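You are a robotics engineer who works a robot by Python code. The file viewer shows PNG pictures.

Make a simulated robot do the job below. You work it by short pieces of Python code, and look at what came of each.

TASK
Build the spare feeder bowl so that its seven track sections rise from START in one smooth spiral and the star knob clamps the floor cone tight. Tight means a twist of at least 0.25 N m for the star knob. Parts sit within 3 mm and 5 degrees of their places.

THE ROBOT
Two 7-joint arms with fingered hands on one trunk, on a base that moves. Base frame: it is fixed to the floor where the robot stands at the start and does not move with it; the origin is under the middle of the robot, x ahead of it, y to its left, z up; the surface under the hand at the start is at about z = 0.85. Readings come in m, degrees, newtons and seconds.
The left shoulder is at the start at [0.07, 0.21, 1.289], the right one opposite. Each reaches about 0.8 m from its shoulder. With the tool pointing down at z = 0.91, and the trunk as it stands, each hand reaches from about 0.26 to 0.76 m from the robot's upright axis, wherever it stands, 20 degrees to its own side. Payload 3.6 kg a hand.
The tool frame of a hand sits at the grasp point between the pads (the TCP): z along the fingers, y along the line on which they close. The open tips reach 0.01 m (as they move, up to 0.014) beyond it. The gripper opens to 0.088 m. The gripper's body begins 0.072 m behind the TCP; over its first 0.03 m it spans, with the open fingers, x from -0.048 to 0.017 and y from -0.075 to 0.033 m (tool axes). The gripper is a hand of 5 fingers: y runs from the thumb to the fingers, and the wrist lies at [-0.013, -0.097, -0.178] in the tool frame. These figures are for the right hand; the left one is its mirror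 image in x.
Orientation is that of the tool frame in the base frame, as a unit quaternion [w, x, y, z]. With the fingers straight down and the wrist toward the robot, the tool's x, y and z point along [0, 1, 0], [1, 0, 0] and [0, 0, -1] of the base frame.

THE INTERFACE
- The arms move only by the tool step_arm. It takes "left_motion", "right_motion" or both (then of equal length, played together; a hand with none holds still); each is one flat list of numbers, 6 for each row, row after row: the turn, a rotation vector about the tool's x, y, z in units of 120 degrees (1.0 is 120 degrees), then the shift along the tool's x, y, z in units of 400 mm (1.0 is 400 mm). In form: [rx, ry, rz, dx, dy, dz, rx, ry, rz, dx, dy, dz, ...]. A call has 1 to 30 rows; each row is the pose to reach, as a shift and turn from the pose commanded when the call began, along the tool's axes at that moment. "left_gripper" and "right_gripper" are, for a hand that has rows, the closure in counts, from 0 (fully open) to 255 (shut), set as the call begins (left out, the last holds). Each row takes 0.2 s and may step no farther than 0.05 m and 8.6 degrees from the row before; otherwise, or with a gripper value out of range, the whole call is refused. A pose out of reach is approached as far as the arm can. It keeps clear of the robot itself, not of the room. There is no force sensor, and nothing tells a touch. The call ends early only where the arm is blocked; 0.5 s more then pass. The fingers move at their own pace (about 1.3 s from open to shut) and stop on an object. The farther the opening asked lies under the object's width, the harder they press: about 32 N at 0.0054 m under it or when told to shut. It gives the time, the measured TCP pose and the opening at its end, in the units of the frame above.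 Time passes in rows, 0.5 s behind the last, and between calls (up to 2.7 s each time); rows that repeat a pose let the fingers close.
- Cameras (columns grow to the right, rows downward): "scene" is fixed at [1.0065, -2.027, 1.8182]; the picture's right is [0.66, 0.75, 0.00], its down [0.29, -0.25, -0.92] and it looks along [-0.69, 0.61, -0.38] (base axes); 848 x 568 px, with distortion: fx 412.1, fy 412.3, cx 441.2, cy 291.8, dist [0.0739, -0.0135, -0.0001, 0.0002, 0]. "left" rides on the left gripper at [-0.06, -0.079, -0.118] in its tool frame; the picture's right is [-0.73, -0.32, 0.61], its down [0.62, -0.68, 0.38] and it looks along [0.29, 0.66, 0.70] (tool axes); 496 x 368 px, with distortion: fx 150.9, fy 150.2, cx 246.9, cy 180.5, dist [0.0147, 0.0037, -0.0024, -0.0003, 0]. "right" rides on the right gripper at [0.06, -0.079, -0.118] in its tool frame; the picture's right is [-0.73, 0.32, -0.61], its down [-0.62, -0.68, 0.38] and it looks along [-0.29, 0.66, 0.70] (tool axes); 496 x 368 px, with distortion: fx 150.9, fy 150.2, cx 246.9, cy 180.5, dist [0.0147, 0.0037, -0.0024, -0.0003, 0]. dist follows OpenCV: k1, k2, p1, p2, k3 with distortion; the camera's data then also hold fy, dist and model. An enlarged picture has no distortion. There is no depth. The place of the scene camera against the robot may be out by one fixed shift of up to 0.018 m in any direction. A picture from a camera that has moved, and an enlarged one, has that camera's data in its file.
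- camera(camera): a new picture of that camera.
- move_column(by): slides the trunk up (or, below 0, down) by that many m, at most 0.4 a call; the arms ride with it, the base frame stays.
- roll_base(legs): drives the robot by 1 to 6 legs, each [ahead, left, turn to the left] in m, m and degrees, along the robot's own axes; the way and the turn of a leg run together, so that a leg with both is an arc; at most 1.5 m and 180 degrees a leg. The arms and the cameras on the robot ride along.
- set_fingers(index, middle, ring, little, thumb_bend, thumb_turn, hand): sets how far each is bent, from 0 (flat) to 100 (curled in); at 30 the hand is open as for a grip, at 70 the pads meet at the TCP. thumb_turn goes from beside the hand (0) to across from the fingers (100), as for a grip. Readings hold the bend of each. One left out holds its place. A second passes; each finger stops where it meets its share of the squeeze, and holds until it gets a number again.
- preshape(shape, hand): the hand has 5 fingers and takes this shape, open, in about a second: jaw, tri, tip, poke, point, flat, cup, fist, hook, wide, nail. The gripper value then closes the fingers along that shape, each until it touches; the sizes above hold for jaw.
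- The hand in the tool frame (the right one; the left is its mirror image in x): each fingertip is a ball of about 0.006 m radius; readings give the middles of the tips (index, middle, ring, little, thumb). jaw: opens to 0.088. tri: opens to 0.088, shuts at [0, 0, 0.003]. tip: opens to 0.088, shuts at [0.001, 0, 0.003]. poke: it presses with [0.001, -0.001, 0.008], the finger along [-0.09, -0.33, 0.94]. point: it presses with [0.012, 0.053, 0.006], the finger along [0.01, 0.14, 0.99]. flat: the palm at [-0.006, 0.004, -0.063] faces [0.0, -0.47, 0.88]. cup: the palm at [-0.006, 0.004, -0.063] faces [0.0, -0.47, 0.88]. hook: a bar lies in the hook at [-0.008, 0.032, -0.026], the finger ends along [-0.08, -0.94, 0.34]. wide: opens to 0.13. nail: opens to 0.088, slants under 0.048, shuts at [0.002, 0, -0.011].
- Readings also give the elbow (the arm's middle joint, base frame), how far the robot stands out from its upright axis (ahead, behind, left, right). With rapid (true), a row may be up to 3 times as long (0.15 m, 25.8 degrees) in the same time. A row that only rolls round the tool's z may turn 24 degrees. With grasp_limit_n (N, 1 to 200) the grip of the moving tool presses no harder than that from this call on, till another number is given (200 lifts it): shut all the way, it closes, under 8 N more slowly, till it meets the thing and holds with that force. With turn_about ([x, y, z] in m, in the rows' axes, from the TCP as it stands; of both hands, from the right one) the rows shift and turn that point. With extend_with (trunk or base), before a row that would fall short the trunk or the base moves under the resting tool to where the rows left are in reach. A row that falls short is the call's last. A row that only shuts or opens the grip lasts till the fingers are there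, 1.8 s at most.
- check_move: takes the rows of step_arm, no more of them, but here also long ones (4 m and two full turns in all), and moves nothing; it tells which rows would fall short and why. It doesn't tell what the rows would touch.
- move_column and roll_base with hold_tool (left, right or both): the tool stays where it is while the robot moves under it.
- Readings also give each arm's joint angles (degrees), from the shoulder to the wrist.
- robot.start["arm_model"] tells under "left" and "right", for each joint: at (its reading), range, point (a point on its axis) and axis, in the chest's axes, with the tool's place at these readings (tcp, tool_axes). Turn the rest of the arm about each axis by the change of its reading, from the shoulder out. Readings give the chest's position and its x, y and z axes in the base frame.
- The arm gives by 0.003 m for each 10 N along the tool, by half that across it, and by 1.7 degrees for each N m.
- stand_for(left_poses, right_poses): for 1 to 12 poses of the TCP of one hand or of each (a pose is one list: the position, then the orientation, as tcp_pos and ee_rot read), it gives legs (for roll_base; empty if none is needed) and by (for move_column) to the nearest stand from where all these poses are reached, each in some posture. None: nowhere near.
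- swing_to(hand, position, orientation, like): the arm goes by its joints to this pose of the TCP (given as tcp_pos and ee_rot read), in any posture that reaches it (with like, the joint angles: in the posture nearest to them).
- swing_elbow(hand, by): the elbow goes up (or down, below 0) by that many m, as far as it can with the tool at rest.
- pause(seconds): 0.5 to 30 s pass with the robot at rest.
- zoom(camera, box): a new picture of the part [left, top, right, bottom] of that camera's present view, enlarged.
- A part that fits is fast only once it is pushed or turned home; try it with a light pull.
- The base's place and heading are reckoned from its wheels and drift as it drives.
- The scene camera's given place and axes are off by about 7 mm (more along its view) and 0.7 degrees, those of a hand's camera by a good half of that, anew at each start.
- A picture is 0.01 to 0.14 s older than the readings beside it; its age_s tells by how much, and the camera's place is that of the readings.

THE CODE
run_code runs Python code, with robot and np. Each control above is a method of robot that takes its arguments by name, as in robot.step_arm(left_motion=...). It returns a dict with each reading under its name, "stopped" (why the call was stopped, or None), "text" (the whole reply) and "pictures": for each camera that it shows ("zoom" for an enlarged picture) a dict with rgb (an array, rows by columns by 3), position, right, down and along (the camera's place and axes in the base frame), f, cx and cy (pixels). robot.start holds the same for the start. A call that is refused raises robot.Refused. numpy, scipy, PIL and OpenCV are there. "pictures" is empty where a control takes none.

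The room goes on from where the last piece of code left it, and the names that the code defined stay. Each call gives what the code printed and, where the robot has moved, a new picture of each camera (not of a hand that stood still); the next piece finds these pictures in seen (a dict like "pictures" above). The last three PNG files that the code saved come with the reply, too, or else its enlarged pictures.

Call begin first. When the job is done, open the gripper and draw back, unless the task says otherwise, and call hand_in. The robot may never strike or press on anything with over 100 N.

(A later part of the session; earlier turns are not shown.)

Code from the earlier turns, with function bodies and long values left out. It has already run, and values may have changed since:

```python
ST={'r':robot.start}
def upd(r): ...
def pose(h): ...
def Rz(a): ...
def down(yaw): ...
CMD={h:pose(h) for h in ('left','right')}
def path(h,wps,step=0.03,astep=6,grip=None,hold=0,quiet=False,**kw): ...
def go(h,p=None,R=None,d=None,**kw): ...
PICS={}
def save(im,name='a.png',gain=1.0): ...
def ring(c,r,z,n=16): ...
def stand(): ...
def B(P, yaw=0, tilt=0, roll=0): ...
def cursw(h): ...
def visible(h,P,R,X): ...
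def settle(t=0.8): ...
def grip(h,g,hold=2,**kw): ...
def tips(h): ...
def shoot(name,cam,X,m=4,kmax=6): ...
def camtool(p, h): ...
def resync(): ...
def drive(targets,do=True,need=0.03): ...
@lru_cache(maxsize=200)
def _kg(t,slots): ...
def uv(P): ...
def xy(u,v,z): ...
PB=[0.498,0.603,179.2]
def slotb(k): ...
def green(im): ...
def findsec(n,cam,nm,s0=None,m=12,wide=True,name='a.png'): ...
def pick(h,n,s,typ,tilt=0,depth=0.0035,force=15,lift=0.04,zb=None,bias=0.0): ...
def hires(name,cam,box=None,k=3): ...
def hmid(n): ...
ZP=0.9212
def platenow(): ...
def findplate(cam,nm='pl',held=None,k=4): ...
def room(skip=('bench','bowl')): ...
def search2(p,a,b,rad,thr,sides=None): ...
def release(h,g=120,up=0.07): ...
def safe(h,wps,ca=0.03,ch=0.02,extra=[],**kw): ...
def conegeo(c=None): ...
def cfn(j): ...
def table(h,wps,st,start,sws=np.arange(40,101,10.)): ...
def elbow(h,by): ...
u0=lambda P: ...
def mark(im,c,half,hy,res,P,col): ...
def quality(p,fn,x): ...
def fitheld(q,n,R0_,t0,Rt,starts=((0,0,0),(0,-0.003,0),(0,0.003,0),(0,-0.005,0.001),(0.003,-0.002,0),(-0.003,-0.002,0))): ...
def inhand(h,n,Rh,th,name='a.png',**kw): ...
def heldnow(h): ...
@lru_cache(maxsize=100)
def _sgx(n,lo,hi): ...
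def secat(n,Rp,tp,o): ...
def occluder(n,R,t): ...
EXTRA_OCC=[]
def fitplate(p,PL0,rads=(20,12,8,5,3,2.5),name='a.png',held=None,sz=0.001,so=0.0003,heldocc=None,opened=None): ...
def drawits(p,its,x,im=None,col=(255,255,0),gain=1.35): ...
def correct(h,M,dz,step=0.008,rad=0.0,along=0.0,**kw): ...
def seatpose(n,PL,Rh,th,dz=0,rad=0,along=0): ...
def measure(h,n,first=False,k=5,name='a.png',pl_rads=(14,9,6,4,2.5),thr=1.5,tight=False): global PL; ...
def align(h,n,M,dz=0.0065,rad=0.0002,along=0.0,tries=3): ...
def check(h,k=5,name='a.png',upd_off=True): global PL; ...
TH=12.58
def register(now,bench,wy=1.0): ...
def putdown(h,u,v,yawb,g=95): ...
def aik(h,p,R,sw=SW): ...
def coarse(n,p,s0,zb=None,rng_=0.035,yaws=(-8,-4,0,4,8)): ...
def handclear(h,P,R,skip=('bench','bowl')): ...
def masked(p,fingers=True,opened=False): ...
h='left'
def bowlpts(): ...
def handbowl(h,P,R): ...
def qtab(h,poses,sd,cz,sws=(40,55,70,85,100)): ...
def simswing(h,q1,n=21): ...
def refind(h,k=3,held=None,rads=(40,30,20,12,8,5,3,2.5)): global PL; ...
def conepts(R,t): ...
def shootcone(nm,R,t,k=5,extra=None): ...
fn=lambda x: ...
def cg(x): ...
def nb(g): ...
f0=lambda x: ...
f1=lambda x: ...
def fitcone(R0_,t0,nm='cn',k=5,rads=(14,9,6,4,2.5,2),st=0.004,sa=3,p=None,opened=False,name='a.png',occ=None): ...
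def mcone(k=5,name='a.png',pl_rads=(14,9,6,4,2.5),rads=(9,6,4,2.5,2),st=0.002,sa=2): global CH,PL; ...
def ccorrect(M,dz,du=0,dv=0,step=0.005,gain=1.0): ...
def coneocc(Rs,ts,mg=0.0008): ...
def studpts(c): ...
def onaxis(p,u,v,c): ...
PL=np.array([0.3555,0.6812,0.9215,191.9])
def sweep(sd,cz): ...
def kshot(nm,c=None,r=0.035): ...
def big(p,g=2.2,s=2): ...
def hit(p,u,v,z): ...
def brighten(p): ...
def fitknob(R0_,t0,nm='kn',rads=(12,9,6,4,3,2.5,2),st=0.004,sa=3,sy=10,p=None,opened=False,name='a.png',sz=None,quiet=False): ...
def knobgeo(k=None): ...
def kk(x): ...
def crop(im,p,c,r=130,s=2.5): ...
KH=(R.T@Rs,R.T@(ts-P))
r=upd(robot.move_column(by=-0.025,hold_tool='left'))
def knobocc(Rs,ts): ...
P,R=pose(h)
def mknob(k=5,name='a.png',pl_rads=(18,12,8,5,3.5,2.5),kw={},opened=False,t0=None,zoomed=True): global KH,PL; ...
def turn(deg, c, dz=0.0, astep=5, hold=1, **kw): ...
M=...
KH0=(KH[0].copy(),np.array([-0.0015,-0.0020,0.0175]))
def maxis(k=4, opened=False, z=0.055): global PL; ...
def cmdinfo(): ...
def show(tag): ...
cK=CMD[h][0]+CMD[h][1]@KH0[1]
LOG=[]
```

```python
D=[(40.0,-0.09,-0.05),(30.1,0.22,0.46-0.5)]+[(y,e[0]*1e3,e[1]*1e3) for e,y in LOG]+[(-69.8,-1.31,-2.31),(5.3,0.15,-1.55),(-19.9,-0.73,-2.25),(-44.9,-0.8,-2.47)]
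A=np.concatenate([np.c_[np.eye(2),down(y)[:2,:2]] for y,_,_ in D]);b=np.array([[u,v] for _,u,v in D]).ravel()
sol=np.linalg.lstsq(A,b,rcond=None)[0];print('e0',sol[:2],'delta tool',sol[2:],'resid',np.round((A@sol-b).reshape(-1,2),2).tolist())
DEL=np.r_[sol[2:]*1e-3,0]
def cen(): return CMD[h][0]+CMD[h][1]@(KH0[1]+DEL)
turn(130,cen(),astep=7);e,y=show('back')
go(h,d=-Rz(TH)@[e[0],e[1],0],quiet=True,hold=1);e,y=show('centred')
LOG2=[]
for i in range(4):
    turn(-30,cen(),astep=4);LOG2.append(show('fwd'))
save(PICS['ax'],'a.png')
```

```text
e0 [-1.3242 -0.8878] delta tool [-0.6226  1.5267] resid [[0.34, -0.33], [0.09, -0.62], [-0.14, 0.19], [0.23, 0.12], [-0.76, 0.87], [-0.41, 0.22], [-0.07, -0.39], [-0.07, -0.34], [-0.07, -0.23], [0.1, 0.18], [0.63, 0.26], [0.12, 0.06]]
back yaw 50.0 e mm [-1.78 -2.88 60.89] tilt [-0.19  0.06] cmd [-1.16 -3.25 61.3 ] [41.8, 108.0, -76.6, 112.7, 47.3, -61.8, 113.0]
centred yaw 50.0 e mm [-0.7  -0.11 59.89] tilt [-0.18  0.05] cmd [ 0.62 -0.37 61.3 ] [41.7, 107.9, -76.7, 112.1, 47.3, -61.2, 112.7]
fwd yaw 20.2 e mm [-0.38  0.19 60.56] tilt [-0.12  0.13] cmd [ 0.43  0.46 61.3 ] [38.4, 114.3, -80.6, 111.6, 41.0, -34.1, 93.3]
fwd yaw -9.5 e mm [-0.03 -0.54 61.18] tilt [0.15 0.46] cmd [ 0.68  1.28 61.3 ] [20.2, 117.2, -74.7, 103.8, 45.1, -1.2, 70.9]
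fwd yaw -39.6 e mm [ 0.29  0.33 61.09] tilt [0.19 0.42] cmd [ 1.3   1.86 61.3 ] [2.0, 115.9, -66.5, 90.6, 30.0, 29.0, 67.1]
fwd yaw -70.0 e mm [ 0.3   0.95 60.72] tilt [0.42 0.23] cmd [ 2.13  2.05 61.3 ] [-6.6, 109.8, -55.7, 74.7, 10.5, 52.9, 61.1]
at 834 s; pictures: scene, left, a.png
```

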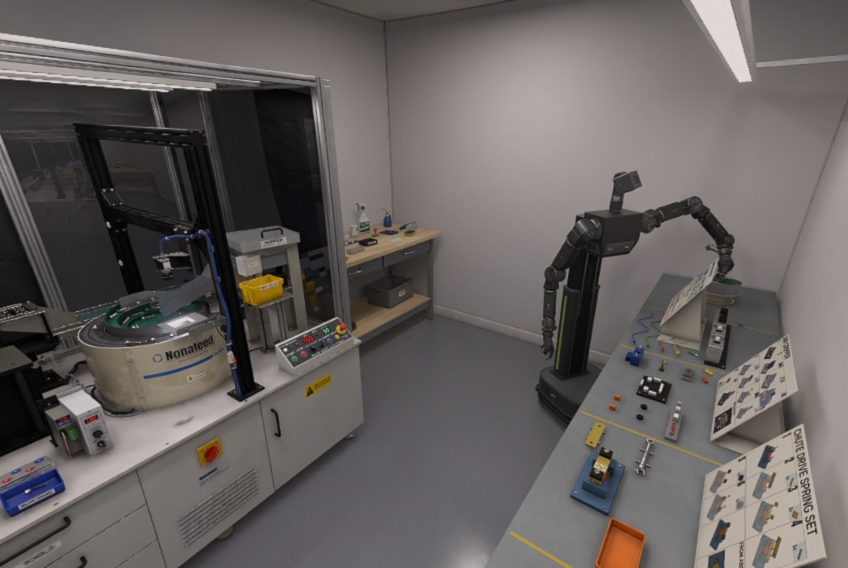

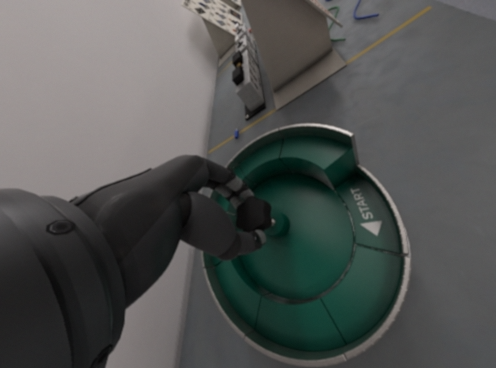

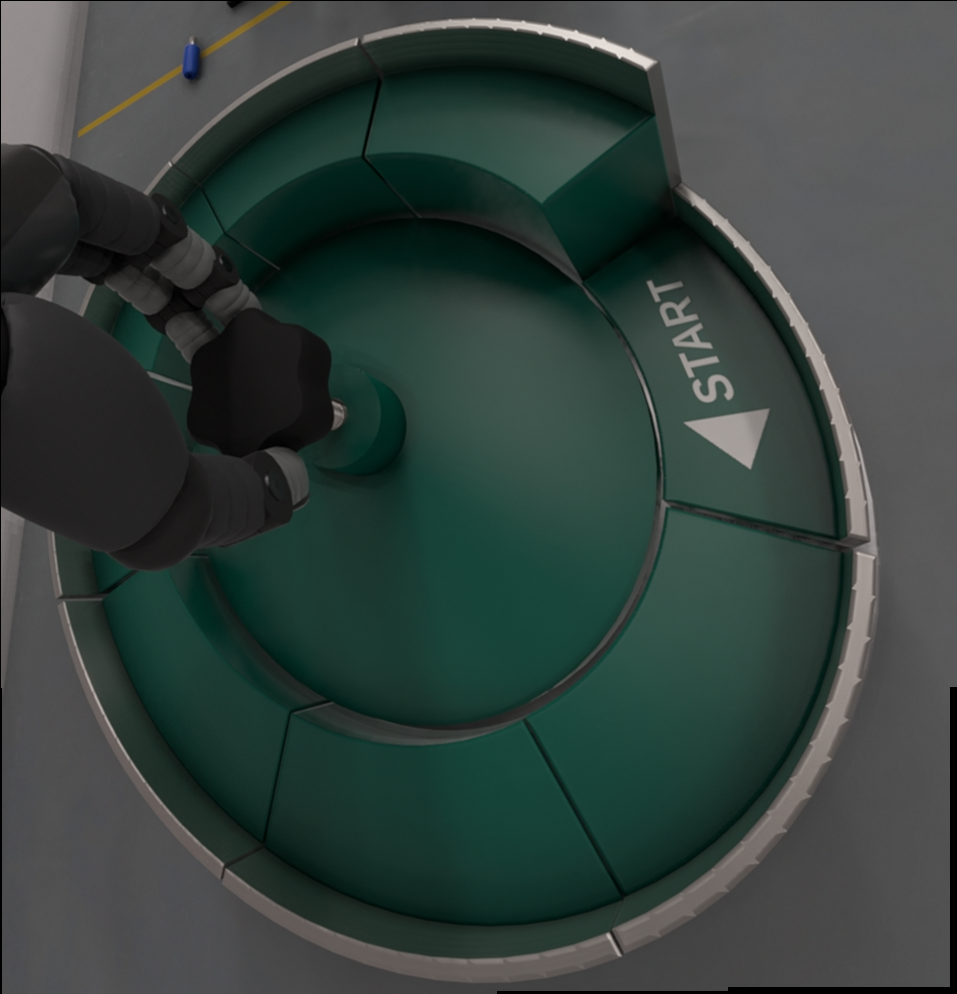

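```python
turn(135,cen(),astep=7);print(ST['r']['left_joint angles'])
KH=KH0
M=mknob(name=None,k=6)
for i in range(3):
    ccorrect(M,0.054,step=0.003,gain=0.3);M=mknob(k=6)
    if np.hypot(*M['e'][:2])<0.0005: break
```

```text
[45.6, 103.7, -76.3, 109.5, 52.0, -73.5, 121.1]
knob base in tool mm [-2.16 -1.57 17.69] axis in tool deg [-0.63  0.91] phase -5.4 world tilt [0.32 0.88] sd [0.06 0.12 0.17 0.22 0.16 0.19]
>>> knob base: u 1.15 v 0.27 up 60.46 mm lean [0.58 0.58] knob angle 100.4 hand yaw 65.0 plate [0.3566 0.6805 0.9224]  rms 0.42
knob base in tool mm [-2.39 -1.77 17.36] axis in tool deg [-0.49  0.97] phase -5.4 world tilt [0.12 1.03] sd [0.06 0.13 0.18 0.22 0.17 0.2 ]
>>> knob base: u 0.14 v 0.30 up 54.53 mm lean [0.48 0.72] knob angle 100.4 hand yaw 65.0 plate [0.3574 0.6805 0.9208]  rms 0.44
at 841 s; pictures: scene, left, a.png, za.png
```

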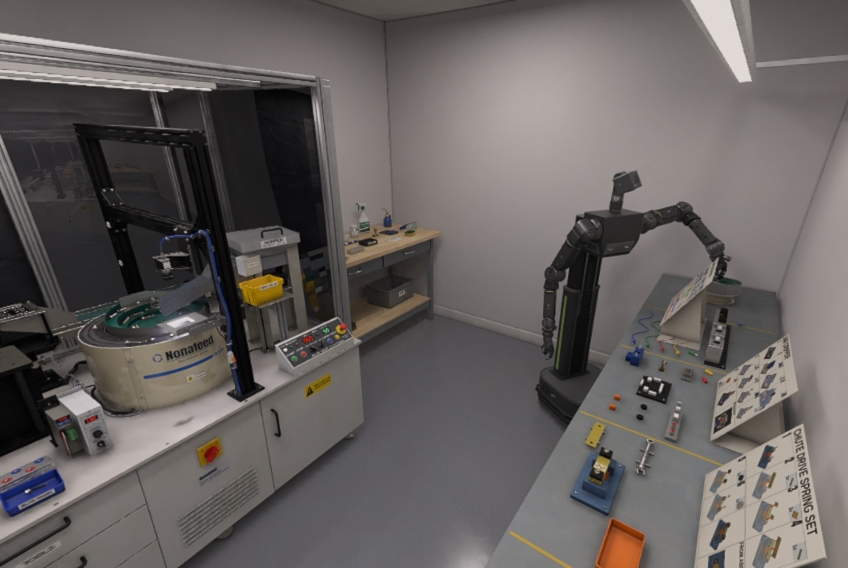

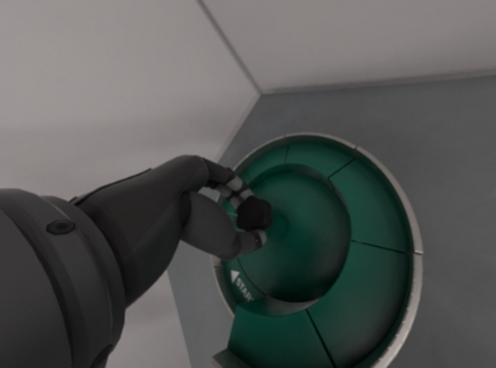

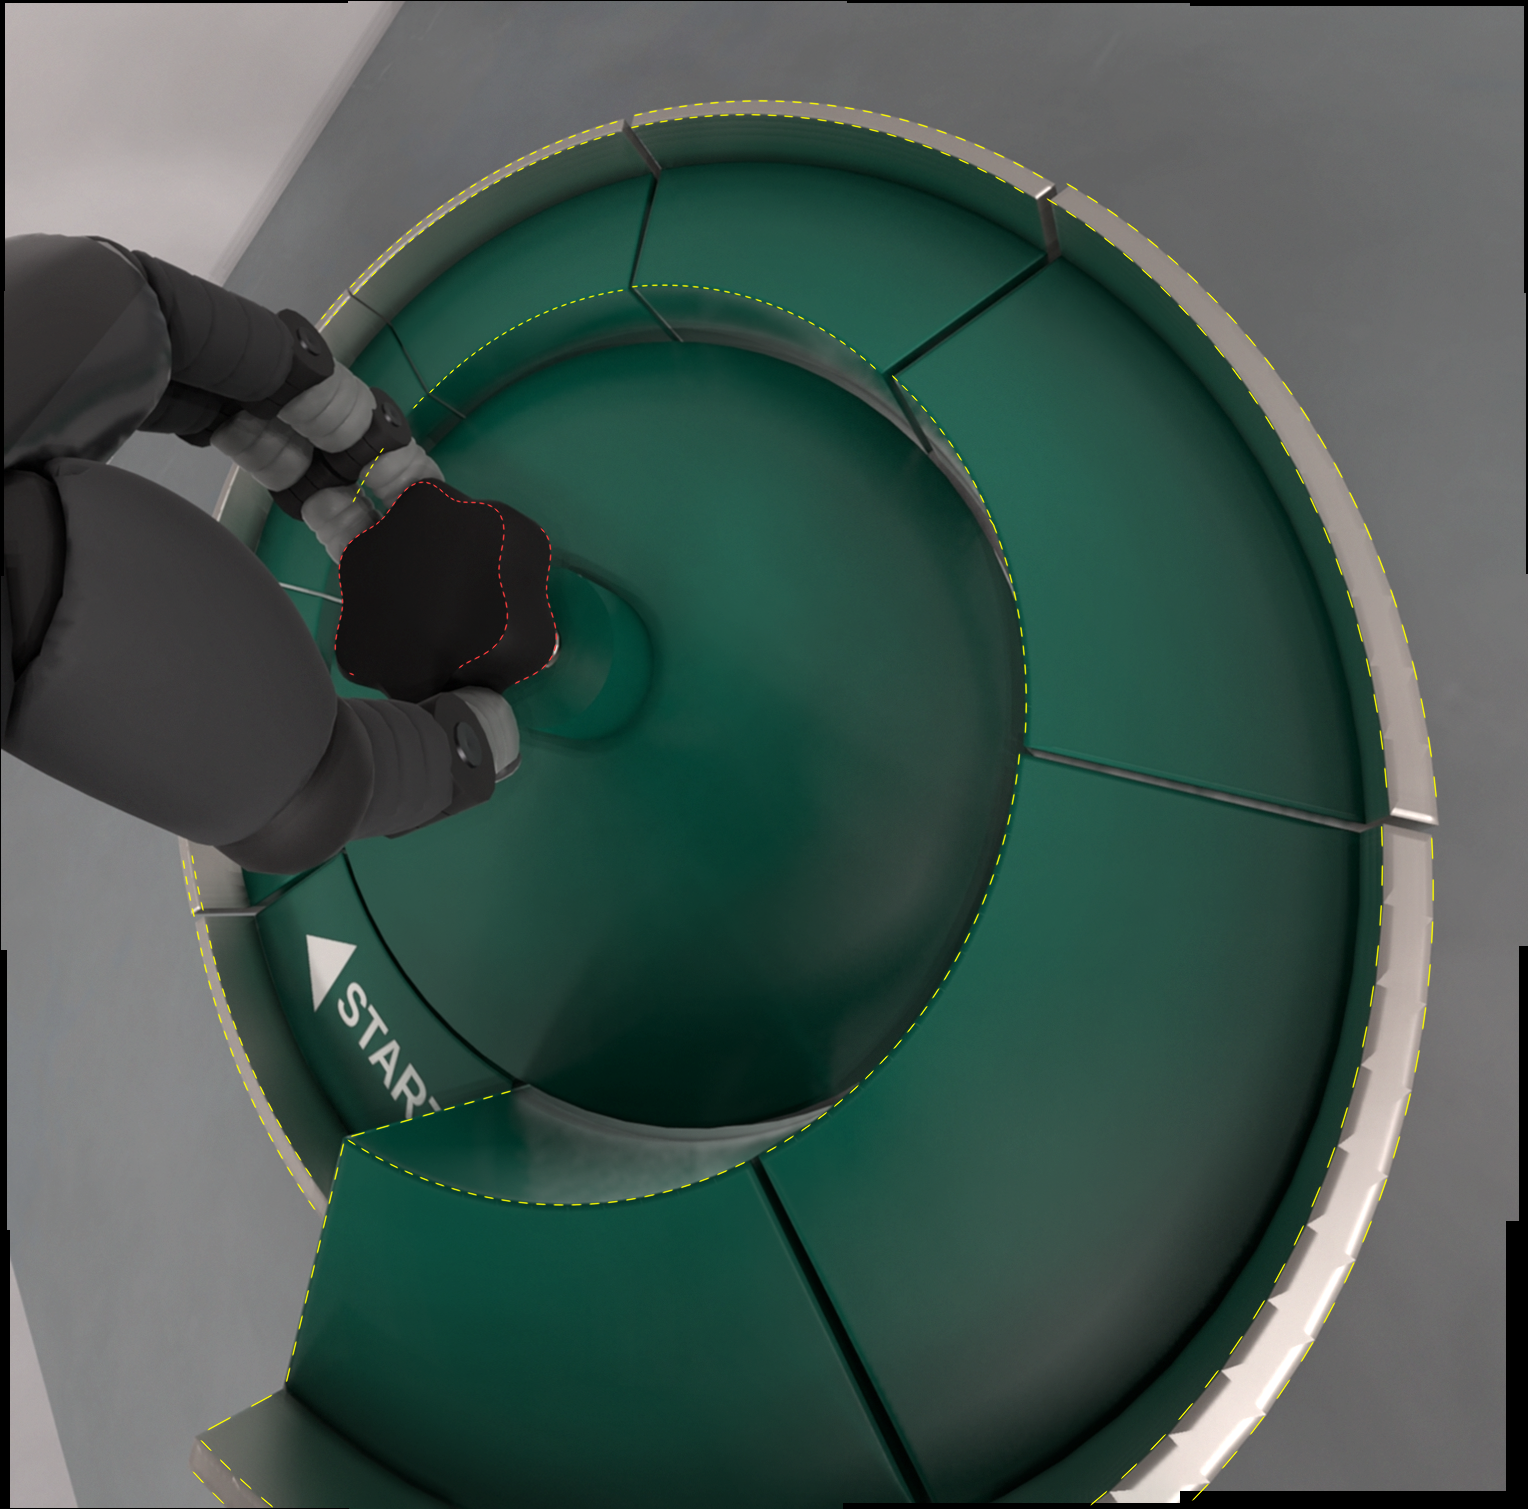

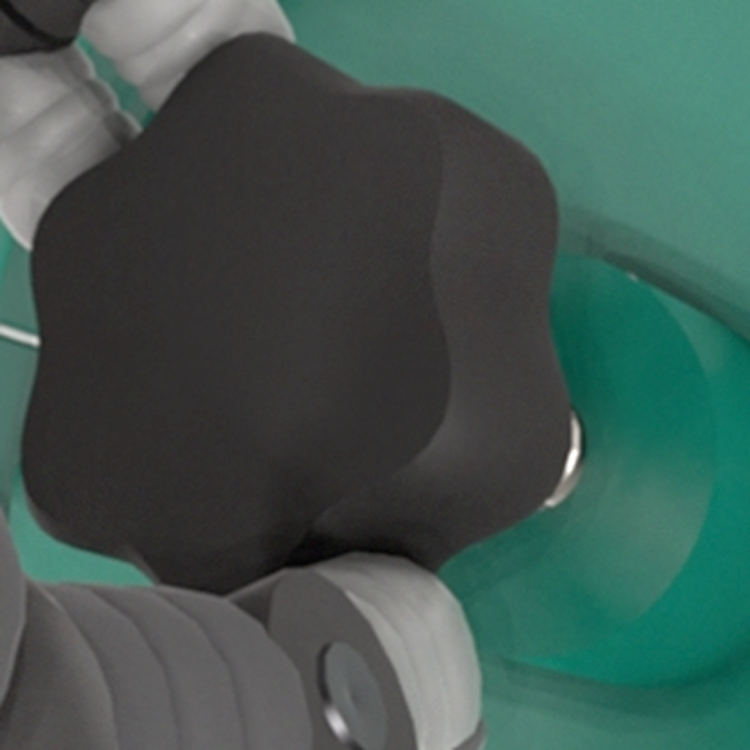

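```python
z0=M['e'][2];cz0=CMD[h][0][2]
for i in range(4):
    go(h,d=Rz(TH)@[-M['e'][0]*0.6,-M['e'][1]*0.6,-0.003],step=0.001,hold=1,quiet=True);M=mknob(k=5,name='a.png' if i else None)
    lag=(M['e'][2]-z0)-(CMD[h][0][2]-cz0);print('lag mm %.2f'%(lag*1e3),np.round(tips(h)[[0,1,4]],1).ravel())
    if lag>0.0012: break
```

```text
knob base in tool mm [-2.5  -1.89 17.26] axis in tool deg [-0.3   1.05] phase -5.3 world tilt [0.06 1.1 ] sd [0.07 0.17 0.22 0.27 0.21 0.23]
>>> knob base: u -0.30 v -0.54 up 51.70 mm lean [0.32 0.81] knob angle 100.4 hand yaw 65.0 plate [0.3573 0.6807 0.9217]  rms 0.40
lag mm 0.17 [ -6.8  20.3   3.7   6.9  19.8   2.8   0.1 -21.7   0.9]
knob base in tool mm [-2.59 -1.93 17.17] axis in tool deg [-0.22  1.04] phase -5.4 world tilt [-0.01  1.2 ] sd [0.07 0.17 0.22 0.27 0.21 0.23]
>>> knob base: u 0.22 v -1.14 up 49.12 mm lean [0.19 0.85] knob angle 100.2 hand yaw 64.9 plate [0.3563 0.6791 0.9203]  rms 0.51
lag mm 0.59 [ -6.8  20.3   3.7   6.9  19.8   2.8   0.1 -21.7   0.9]
knob base in tool mm [-3.1  -1.91 17.29] axis in tool deg [2.19 1.47] phase -5.1 world tilt [-2.26  2.08] sd [0.07 0.16 0.22 0.26 0.2  0.23]
>>> knob base: u -0.17 v -0.24 up 45.15 mm lean [-1.74  2.28] knob angle 100.1 hand yaw 65.0 plate [0.3566 0.6803 0.9211]  rms 0.41
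lag mm -0.38 [ -7.   21.1   3.1   8.2  19.9   3.9  -0.2 -21.5   2.1]
knob base in tool mm [-3.09 -2.32 17.02] axis in tool deg [0.15 0.61] phase -5.4 world tilt [-0.55  0.68] sd [0.07 0.16 0.22 0.26 0.2  0.24]
>>> knob base: u 0.20 v -0.86 up 42.97 mm lean [-0.31  0.54] knob angle 100.3 hand yaw 64.9 plate [0.3581 0.6809 0.9212]  rms 0.42
lag mm 0.44 [ -7.   21.1   3.1   8.   20.2   3.   -0.9 -23.5   2.2]
at 849 s; pictures: scene, left, a.png, za.png
```

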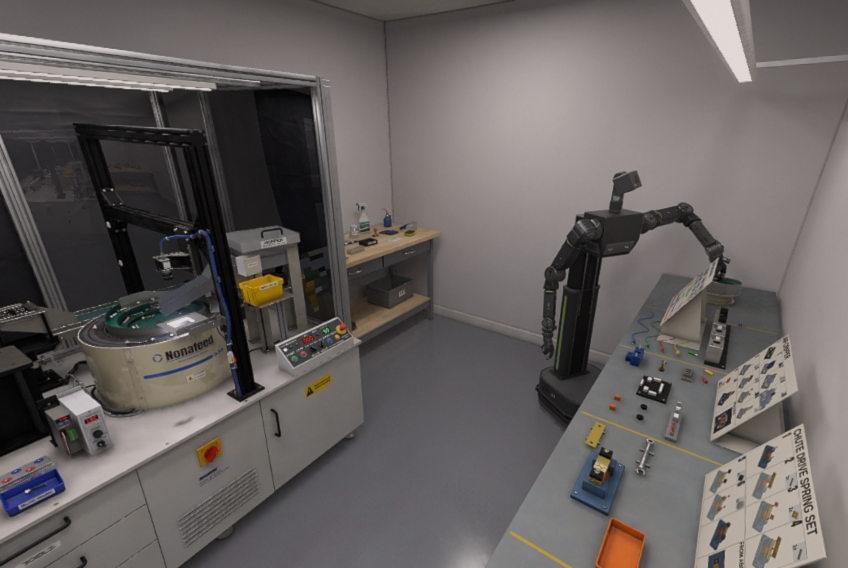

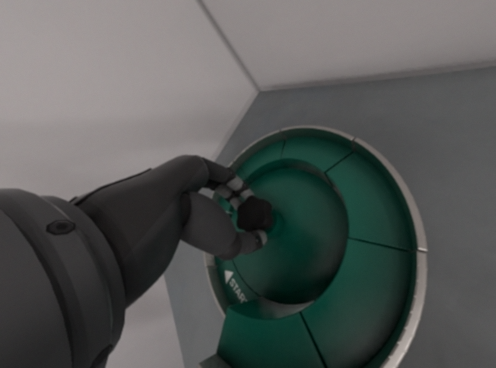

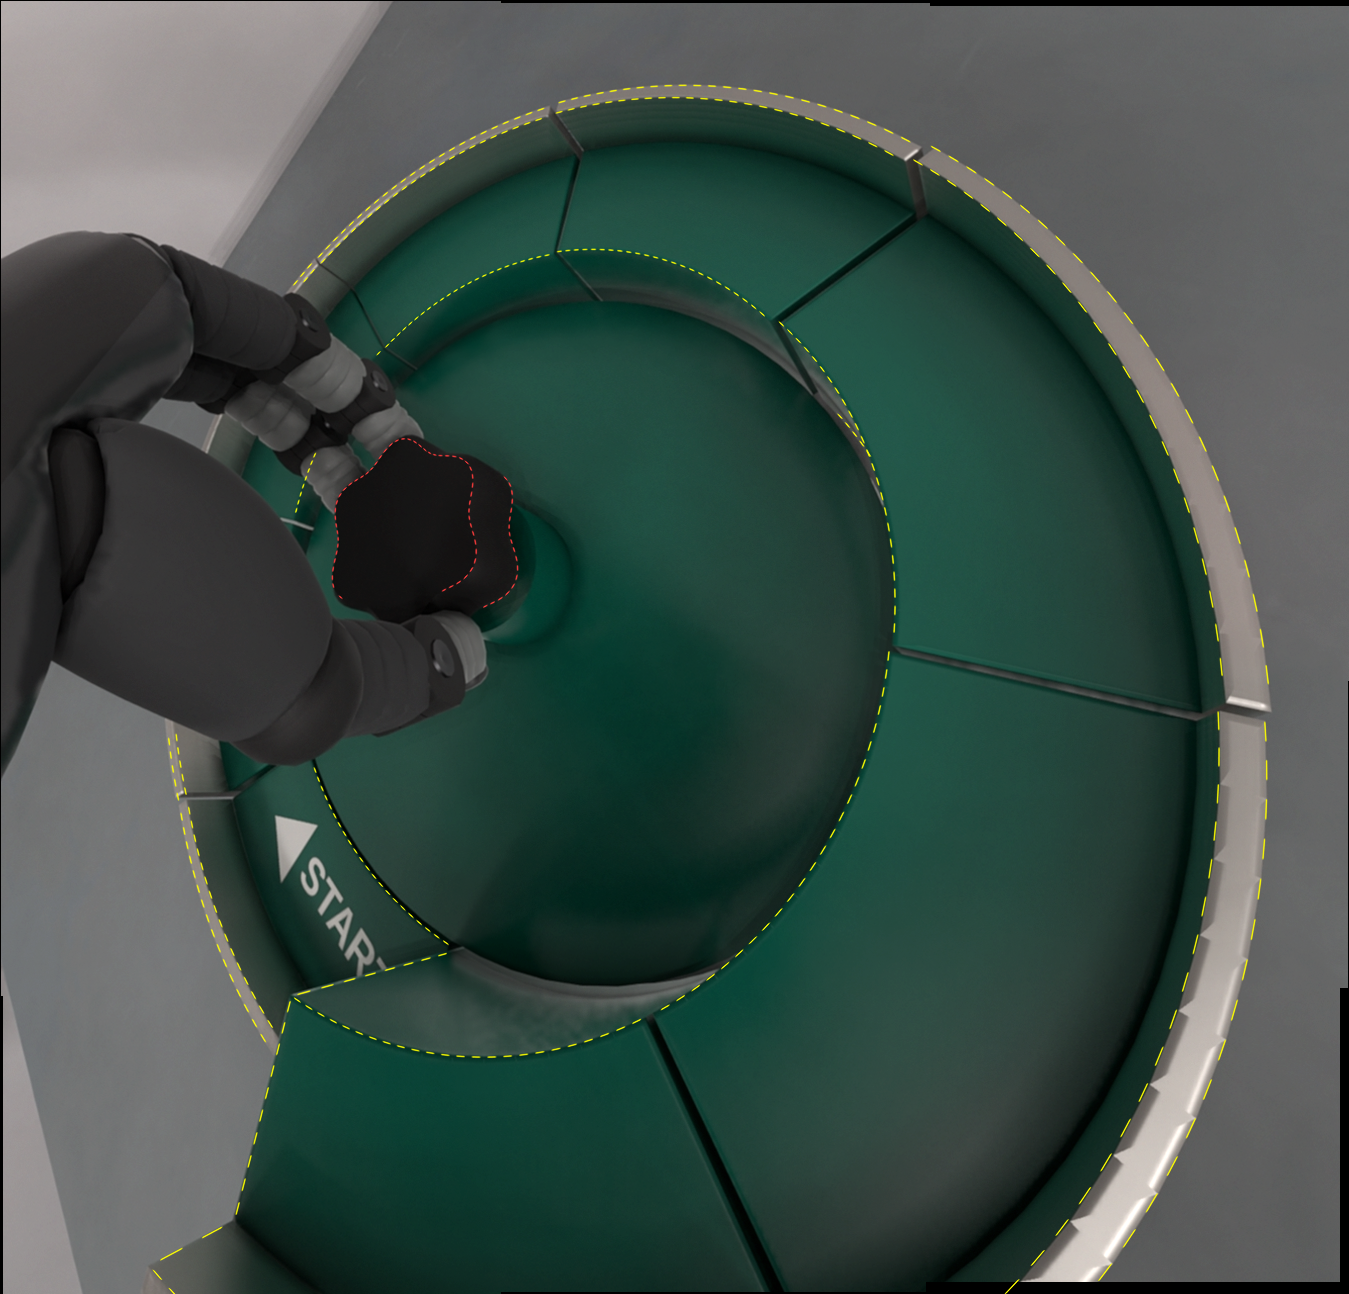

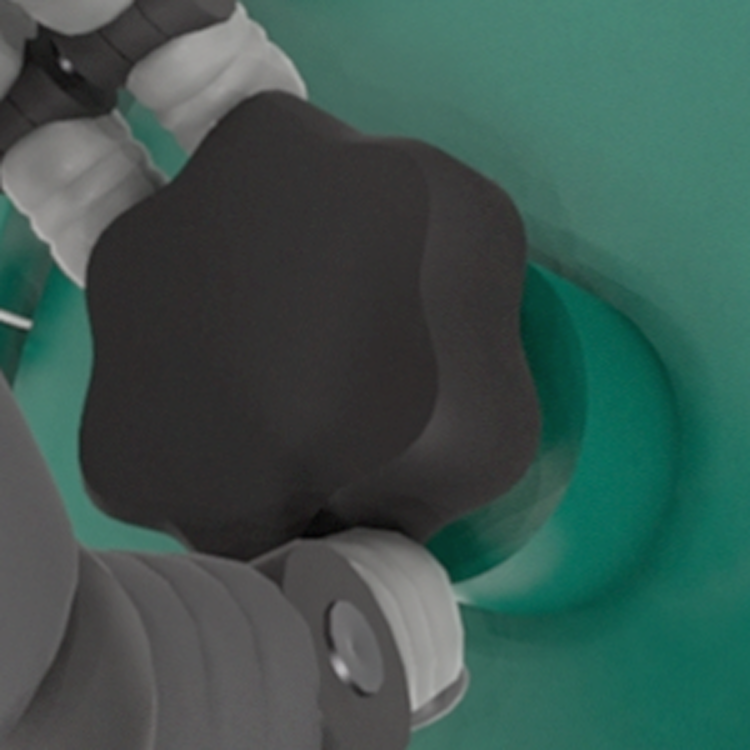

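```python
for i in range(3):
    go(h,d=[0,0,-0.0015],step=0.001,hold=1,quiet=True);M=mknob(k=5,name=None)
    lag=(M['e'][2]-z0)-(CMD[h][0][2]-cz0);print('lag mm %.2f'%(lag*1e3),np.round(tips(h)[[0,1,4]],1).ravel())
    if lag>0.0018: break
save(crop((255*np.clip(M['p']['rgb']/255.*1.8,0,1)**0.75).astype(np.uint8),M['p'],M['ts'],r=150,s=2.5),'a.png')
```

```text
knob base in tool mm [-2.87 -2.17 16.72] axis in tool deg [0.01 0.63] phase -5.5 world tilt [-0.46  0.64] sd [0.07 0.17 0.22 0.26 0.21 0.24]
>>> knob base: u 0.16 v -0.74 up 42.83 mm lean [-0.24  0.47] knob angle 100.4 hand yaw 65.0 plate [0.3581 0.6808 0.9212]  rms 0.42
lag mm 1.80 [ -7.   21.1   3.1   8.   20.2   3.    0.1 -23.6   2.7]
knob base in tool mm [-2.93 -2.34 16.32] axis in tool deg [0.2  0.56] phase -5.3 world tilt [-0.66  0.67] sd [0.07 0.16 0.22 0.28 0.21 0.23]
>>> knob base: u 0.32 v -0.89 up 42.99 mm lean [-0.46  0.52] knob angle 100.3 hand yaw 65.0 plate [0.3575 0.6802 0.921 ]  rms 0.42
lag mm 3.46 [ -7.   21.1   3.1   8.   20.2   3.    0.1 -23.6   2.7]
at 852 s; pictures: scene, a.png
```

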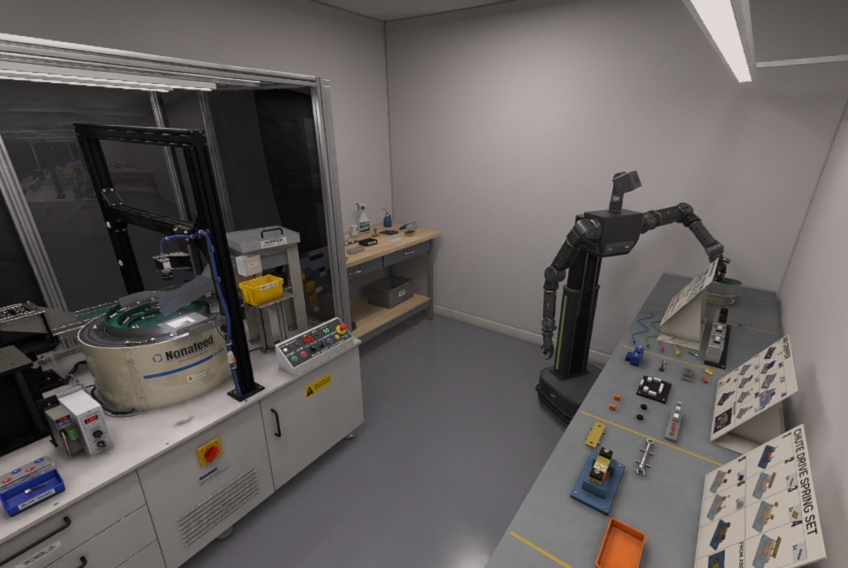

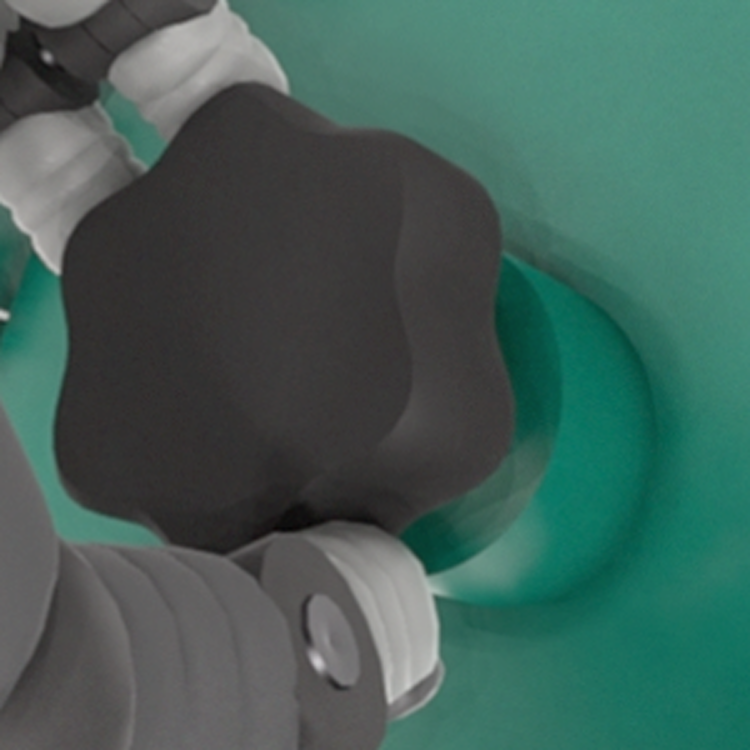

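```python
axb=np.array([PB[0],PB[1],0])+np.r_[(np.array([0.62,-0.37])+down(50)[:2,:2]@(DEL[:2]*1e3)-[-0.1,0.16])*1e-3,0]
AX=np.array(xy(*axb));print('axis (commanded frame)',AX,'from the present grip',CMD[h][0]+CMD[h][1]@(np.array([-0.0026,-0.002,0.017])+DEL))
go(h,d=[0,0,0.0012],quiet=True)
for i in range(3):
    turn(-45,AX,dz=-0.00015,astep=4);M=mknob(k=5,name=None);print('   ',np.round(tips(h)[[0,1,4]],1).ravel(),ST['r']['left_joint angles'])
save(crop((255*np.clip(M['p']['rgb']/255.*1.8,0,1)**0.75).astype(np.uint8),M['p'],M['ts'],r=150,s=2.5),'a.png')
```

```text
axis (commanded frame) [0.3588 0.6813 0.    ] from the present grip [0.3585 0.6816 0.9616]
knob base in tool mm [-3.2  -2.4  16.72] axis in tool deg [0.09 0.89] phase -5.8 world tilt [0.11 0.8 ] sd [0.07 0.16 0.21 0.24 0.2  0.22]
>>> knob base: u -0.32 v -0.70 up 42.81 mm lean [0.2  0.67] knob angle 55.9 hand yaw 20.1 plate [0.3569 0.6808 0.9231]  rms 0.44
    [ -7.   21.1   3.1   6.6  18.9   2.7   0.1 -23.6   2.7] [41.4, 111.9, -85.2, 110.1, 36.2, -33.6, 96.5]
knob base in tool mm [-3.46 -2.17 16.54] axis in tool deg [0.5  0.57] phase -6.1 world tilt [0.49 0.34] sd [0.15 0.07 0.2  0.25 0.21 0.22]
>>> knob base: u -0.28 v -0.14 up 42.65 mm lean [0.46 0.32] knob angle 11.6 hand yaw -24.4 plate [0.357  0.6828 0.9211]  rms 0.41
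    [ -7.   21.1   3.1   6.6  18.9   2.7   0.1 -23.6   2.7] [15.2, 113.3, -74.0, 95.9, 30.7, 12.6, 73.3]
knob base in tool mm [-3.08 -1.94 16.27] axis in tool deg [-0.01  0.49] phase -6.1 world tilt [ 0.4 -0. ] sd [0.16 0.07 0.21 0.25 0.2  0.23]
>>> knob base: u -0.24 v -0.05 up 42.47 mm lean [ 0.34 -0.01] knob angle -33.4 hand yaw -69.5 plate [0.3561 0.6819 0.922 ]  rms 0.45
    [ -7.   21.1   3.1   8.2  18.3   3.    0.1 -23.6   2.7] [1.8, 104.8, -59.0, 72.7, 2.6, 51.5, 65.1]
at 863 s; pictures: scene, left, a.png
```

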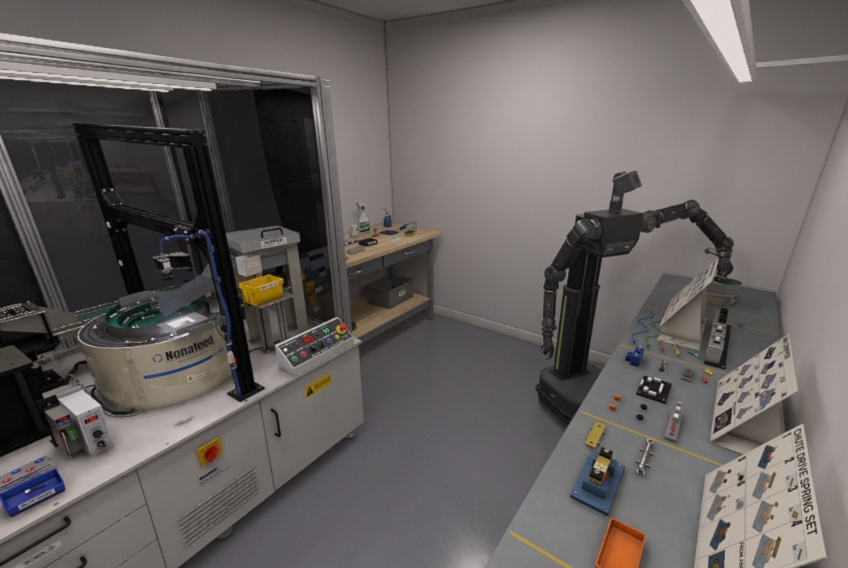

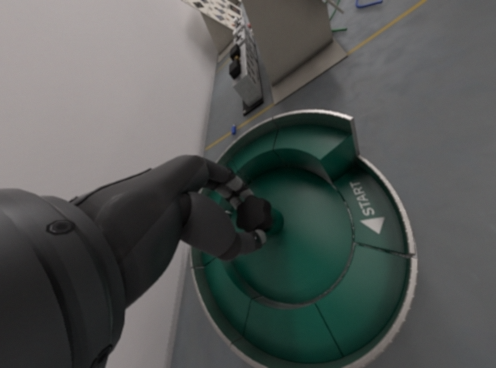

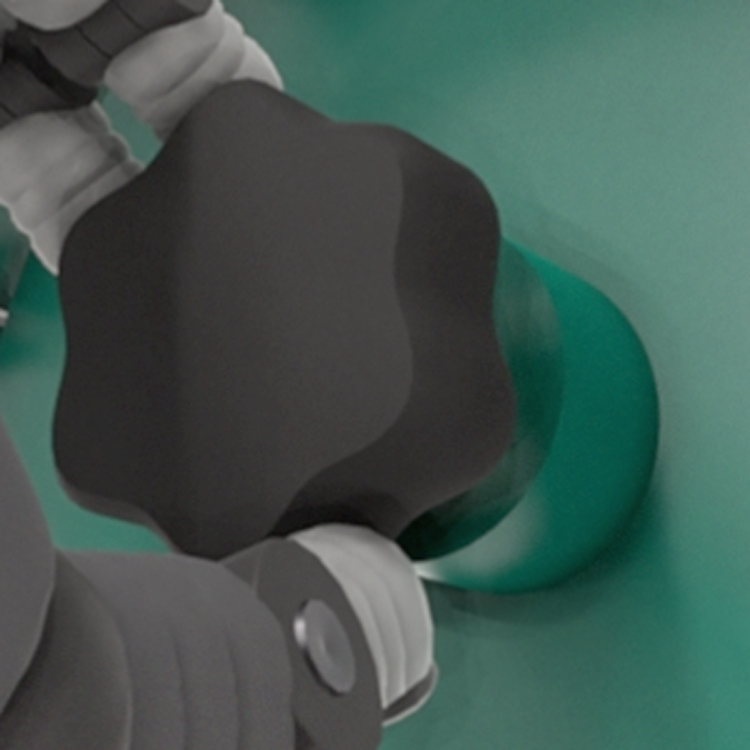

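```python
K=np.array([-0.0003,-0.0017,0.0175]);KA=M['ph'];KZ=M['e'][2];TURNED=100.3-M['ph']
def kpose(yaw,e,press=0.0005):
    R=Rz(TH)@down(yaw);p=AX-R@(K+DEL);p[2]=cz0+(e-z0)-press;return p,R
def cyaw(): R=Rz(-TH)@CMD[h][1];return np.degrees(np.arctan2(R[1,1],R[0,1]))
def arc(y1,e0,e1,astep=4,hold=1,press=0.0005,**kw):
    y0=cyaw();n=max(1,int(np.ceil(abs(y1-y0)/astep)))
    return path(h,[kpose(y0+(y1-y0)*i/n,e0+(e1-e0)*i/n,press) for i in range(1,n+1)],step=0.02,astep=astep+0.6,hold=hold,quiet=True,**kw)
def kworld(ang,e): return Rz(TH+ang),np.array([PL[0],PL[1],PL[2]+e])
def kcrop(M,name='a.png'): save(crop((255*np.clip(M['p']['rgb']/255.*1.8,0,1)**0.75).astype(np.uint8),M['p'],M['ts'],r=170,s=2.2),name)
def regrip(ytop=57,look=True,force=14):
    global KH
    grip(h,100,hold=3);path(h,[kpose(cyaw(),KZ,0)],quiet=True)
    y=KA+30;y+=60*np.round((ytop-y)/60);arc(y,KZ,KZ,astep=7,press=0)
    if look:
        P,R=pose(h);Rw,tw=kworld(KA,KZ);KH=(R.T@Rw,K.copy());M=mknob(k=5,name=None,opened=True,kw=dict(rads=(14,9,6,4,3,2.5,2)))
    grip(h,255,hold=4,grasp_limit_n=force);P,R=pose(h);KH=(R.T@kworld(KA,KZ)[0],K.copy());return y
y=regrip();M=mknob(k=5,name=None);print(np.round(tips(h)[[0,1,4]],1).ravel());kcrop(M,'b.png')
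a0=M['ph'];arc(y-120,KZ,KZ-0.00042);M=mknob(k=5,name=None);print(np.round(tips(h)[[0,1,4]],1).ravel(),ST['r']['left_joint angles'])
TURNED+=(a0-M['ph'])%360;KA=M['ph'];KZ=M['e'][2];print('turned',TURNED);kcrop(M)
```

```text
knob base in tool mm [-0.51 -2.43 16.93] axis in tool deg [0.6 0.3] phase -0.0 world tilt [-0.37  0.58] sd [0.06 0.23 0.28 0.3  0.24 0.25]
Traceback (most recent call last):
  File "code84", line 25, in fitplate
    x,sd=efit(its,x0,lambda x:np.r_[(x[2]-ZP)/sz,x[4:6]/0.15,(x[6:]-x0[6:])/sv],rads=rads)
         ~~~~^^^^^^^^^^^^^^^^^^^^^^^^^^^^^^^^^^^^^^^^^^^^^^^^^^^^^^^^^^^^^^^^^^^^^^^^^^^^^
  File "code47", line 39, in efit
    E,ins,R,t=fn(x);A,Bb,lab=mids(E);cl=R.T@(p['position']-t);v=vis((A+Bb)/2,cl,ins) if ins else np.ones(len(A),bool);sides=None
              ~~^^^
  File "code84", line 19, in <lambda>
    pf=lambda x:(Rx(x[4])@Ry(x[5])@Rz(x[3]),x[:3]);ns=[n for n in PLACED if n];f=[lambda x:(*kg(),*pf(x))];its=[(dict(q,occ=un(ex)),f[0])]
                                                                                             ~~^^
  File "code47", line 63, in kg
    def kg(k=None): return _kg(tuple((k or K).items()),tuple(s for s in range(1,8) if s not in PLACED))
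                                     ^^^^^^^^^^^^^^
AttributeError: 'numpy.ndarray' object has no attribute 'items'. Did you mean: 'item'?
at 870 s; pictures: scene, left, 2590_zoom.png, 2591_zoom.png, 2592_zoom.png
```

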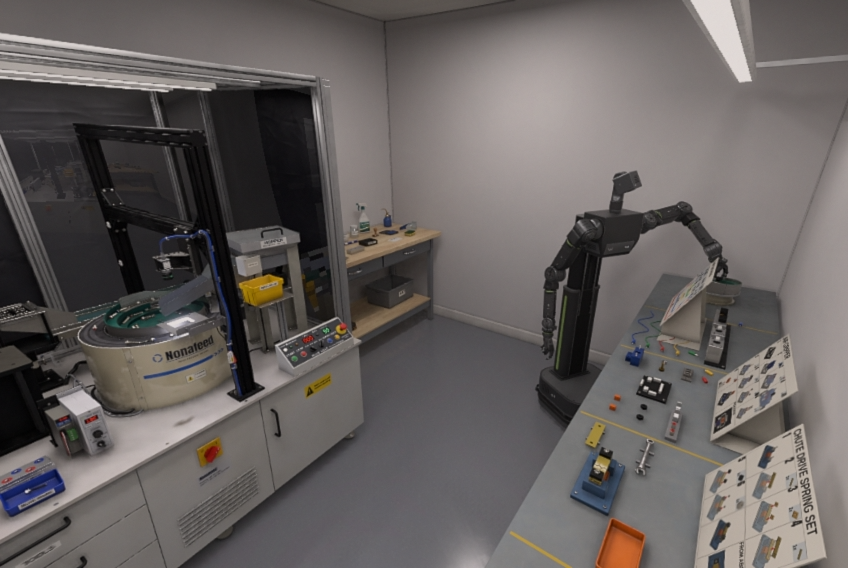

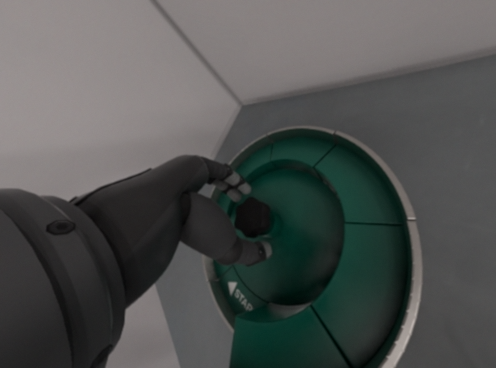

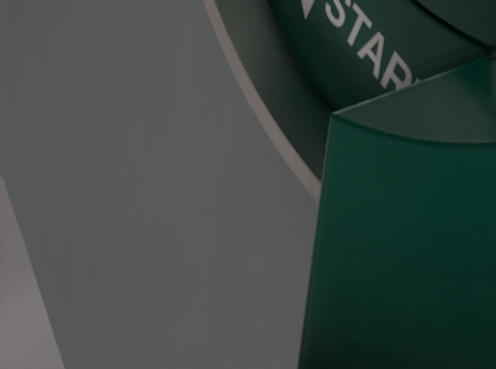

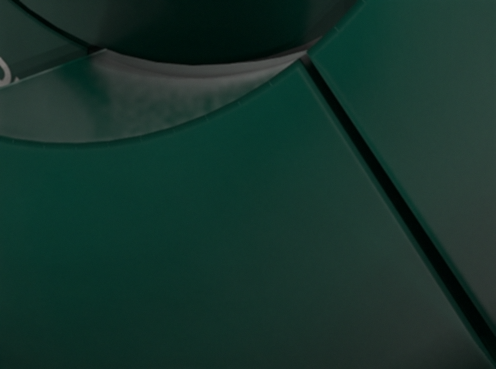

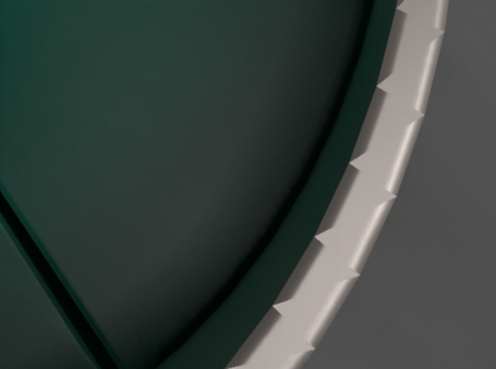

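```python
import gc
KT=K.copy()
def findkeys(o,d=0):
    for r_ in gc.get_referents(o):
        if isinstance(r_,(tuple,list)) and len(r_)==2 and isinstance(r_[0],tuple) and len(r_[0])>2 and isinstance(r_[0][0],tuple) and isinstance(r_[0][0][0],str): yield r_
        elif isinstance(r_,dict) and d<1 and len(r_)<100: yield from findkeys(r_,d+1)
cands=list(findkeys(_kg));K=dict([c for c in cands if len(c[1])==0][0][0]);print(K)
def kpose(yaw,e,press=0.0005):
    R=Rz(TH)@down(yaw);p=AX-R@(KT+DEL);p[2]=cz0+(e-z0)-press;return p,R
def regrip(ytop=57,look=True,force=14):
    global KH
    grip(h,100,hold=3);path(h,[kpose(cyaw(),KZ,0)],quiet=True)
    y=KA+30;y+=60*np.round((ytop-y)/60);arc(y,KZ,KZ,astep=7,press=0)
    if look:
        P,R=pose(h);Rw,tw=kworld(KA,KZ);KH=(R.T@Rw,KT.copy());M=mknob(k=5,name=None,opened=True,kw=dict(rads=(14,9,6,4,3,2.5,2)))
    grip(h,255,hold=4,grasp_limit_n=force);P,R=pose(h);KH=(R.T@kworld(KA,KZ)[0],KT.copy());return y
M=mknob(k=5,name=None,opened=True)
y=cyaw();grip(h,255,hold=4,grasp_limit_n=14);M=mknob(k=5,name=None);print(np.round(tips(h)[[0,1,4]],1).ravel());kcrop(M,'b.png')
a0=M['ph'];arc(y-120,KZ,KZ-0.00042);M=mknob(k=5,name=None);print(np.round(tips(h)[[0,1,4]],1).ravel(),ST['r']['left_joint angles'])
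TURNED+=(a0-M['ph'])%360;KA=M['ph'];KZ=M['e'][2];print('turned',TURNED);kcrop(M)
```

```text
{'k0': 0.08742, 'k1': 0.09752, 'ka': 10.69, 'kh': 0.0045, 'kc': 0.001, 'rim': 0.11406, 'rz': 0.0003}
knob base in tool mm [-0.55 -2.51 16.95] axis in tool deg [0.53 0.37] phase -0.1 world tilt [-0.28  0.62] sd [0.06 0.22 0.27 0.29 0.24 0.25]
>>> knob base: u 0.19 v -1.32 up 42.72 mm lean [-0.2   0.47] knob angle -33.8 hand yaw 56.2 plate [0.3564 0.6808 0.9214]  rms 0.44
knob base in tool mm [-0.82 -2.33 16.85] axis in tool deg [0.55 0.24] phase -0.1 world tilt [-0.33  0.52] sd [0.06 0.21 0.26 0.29 0.24 0.25]
>>> knob base: u 0.16 v -0.67 up 42.23 mm lean [-0.21  0.43] knob angle -33.7 hand yaw 56.2 plate [0.3566 0.6804 0.9216]  rms 0.42
[ -8.4  21.3   3.2   8.   19.9   3.2  -0.1 -24.1   1.8]
knob base in tool mm [-1.04 -1.82 16.74] axis in tool deg [ 0.18 -0.05] phase -3.6 world tilt [0.23 0.12] sd [0.19 0.07 0.25 0.29 0.25 0.26]
>>> knob base: u -0.08 v -0.03 up 41.79 mm lean [0.33 0.21] knob angle -149.8 hand yaw -63.4 plate [0.3572 0.6813 0.9222]  rms 0.44
[ -7.   21.5   3.    8.   19.9   3.2   0.7 -23.2   1.9] [-2.4, 107.9, -59.4, 77.2, 11.5, 45.9, 63.4]
turned 249.7388960317034
at 882 s; pictures: scene, left, b.png, a.png
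```

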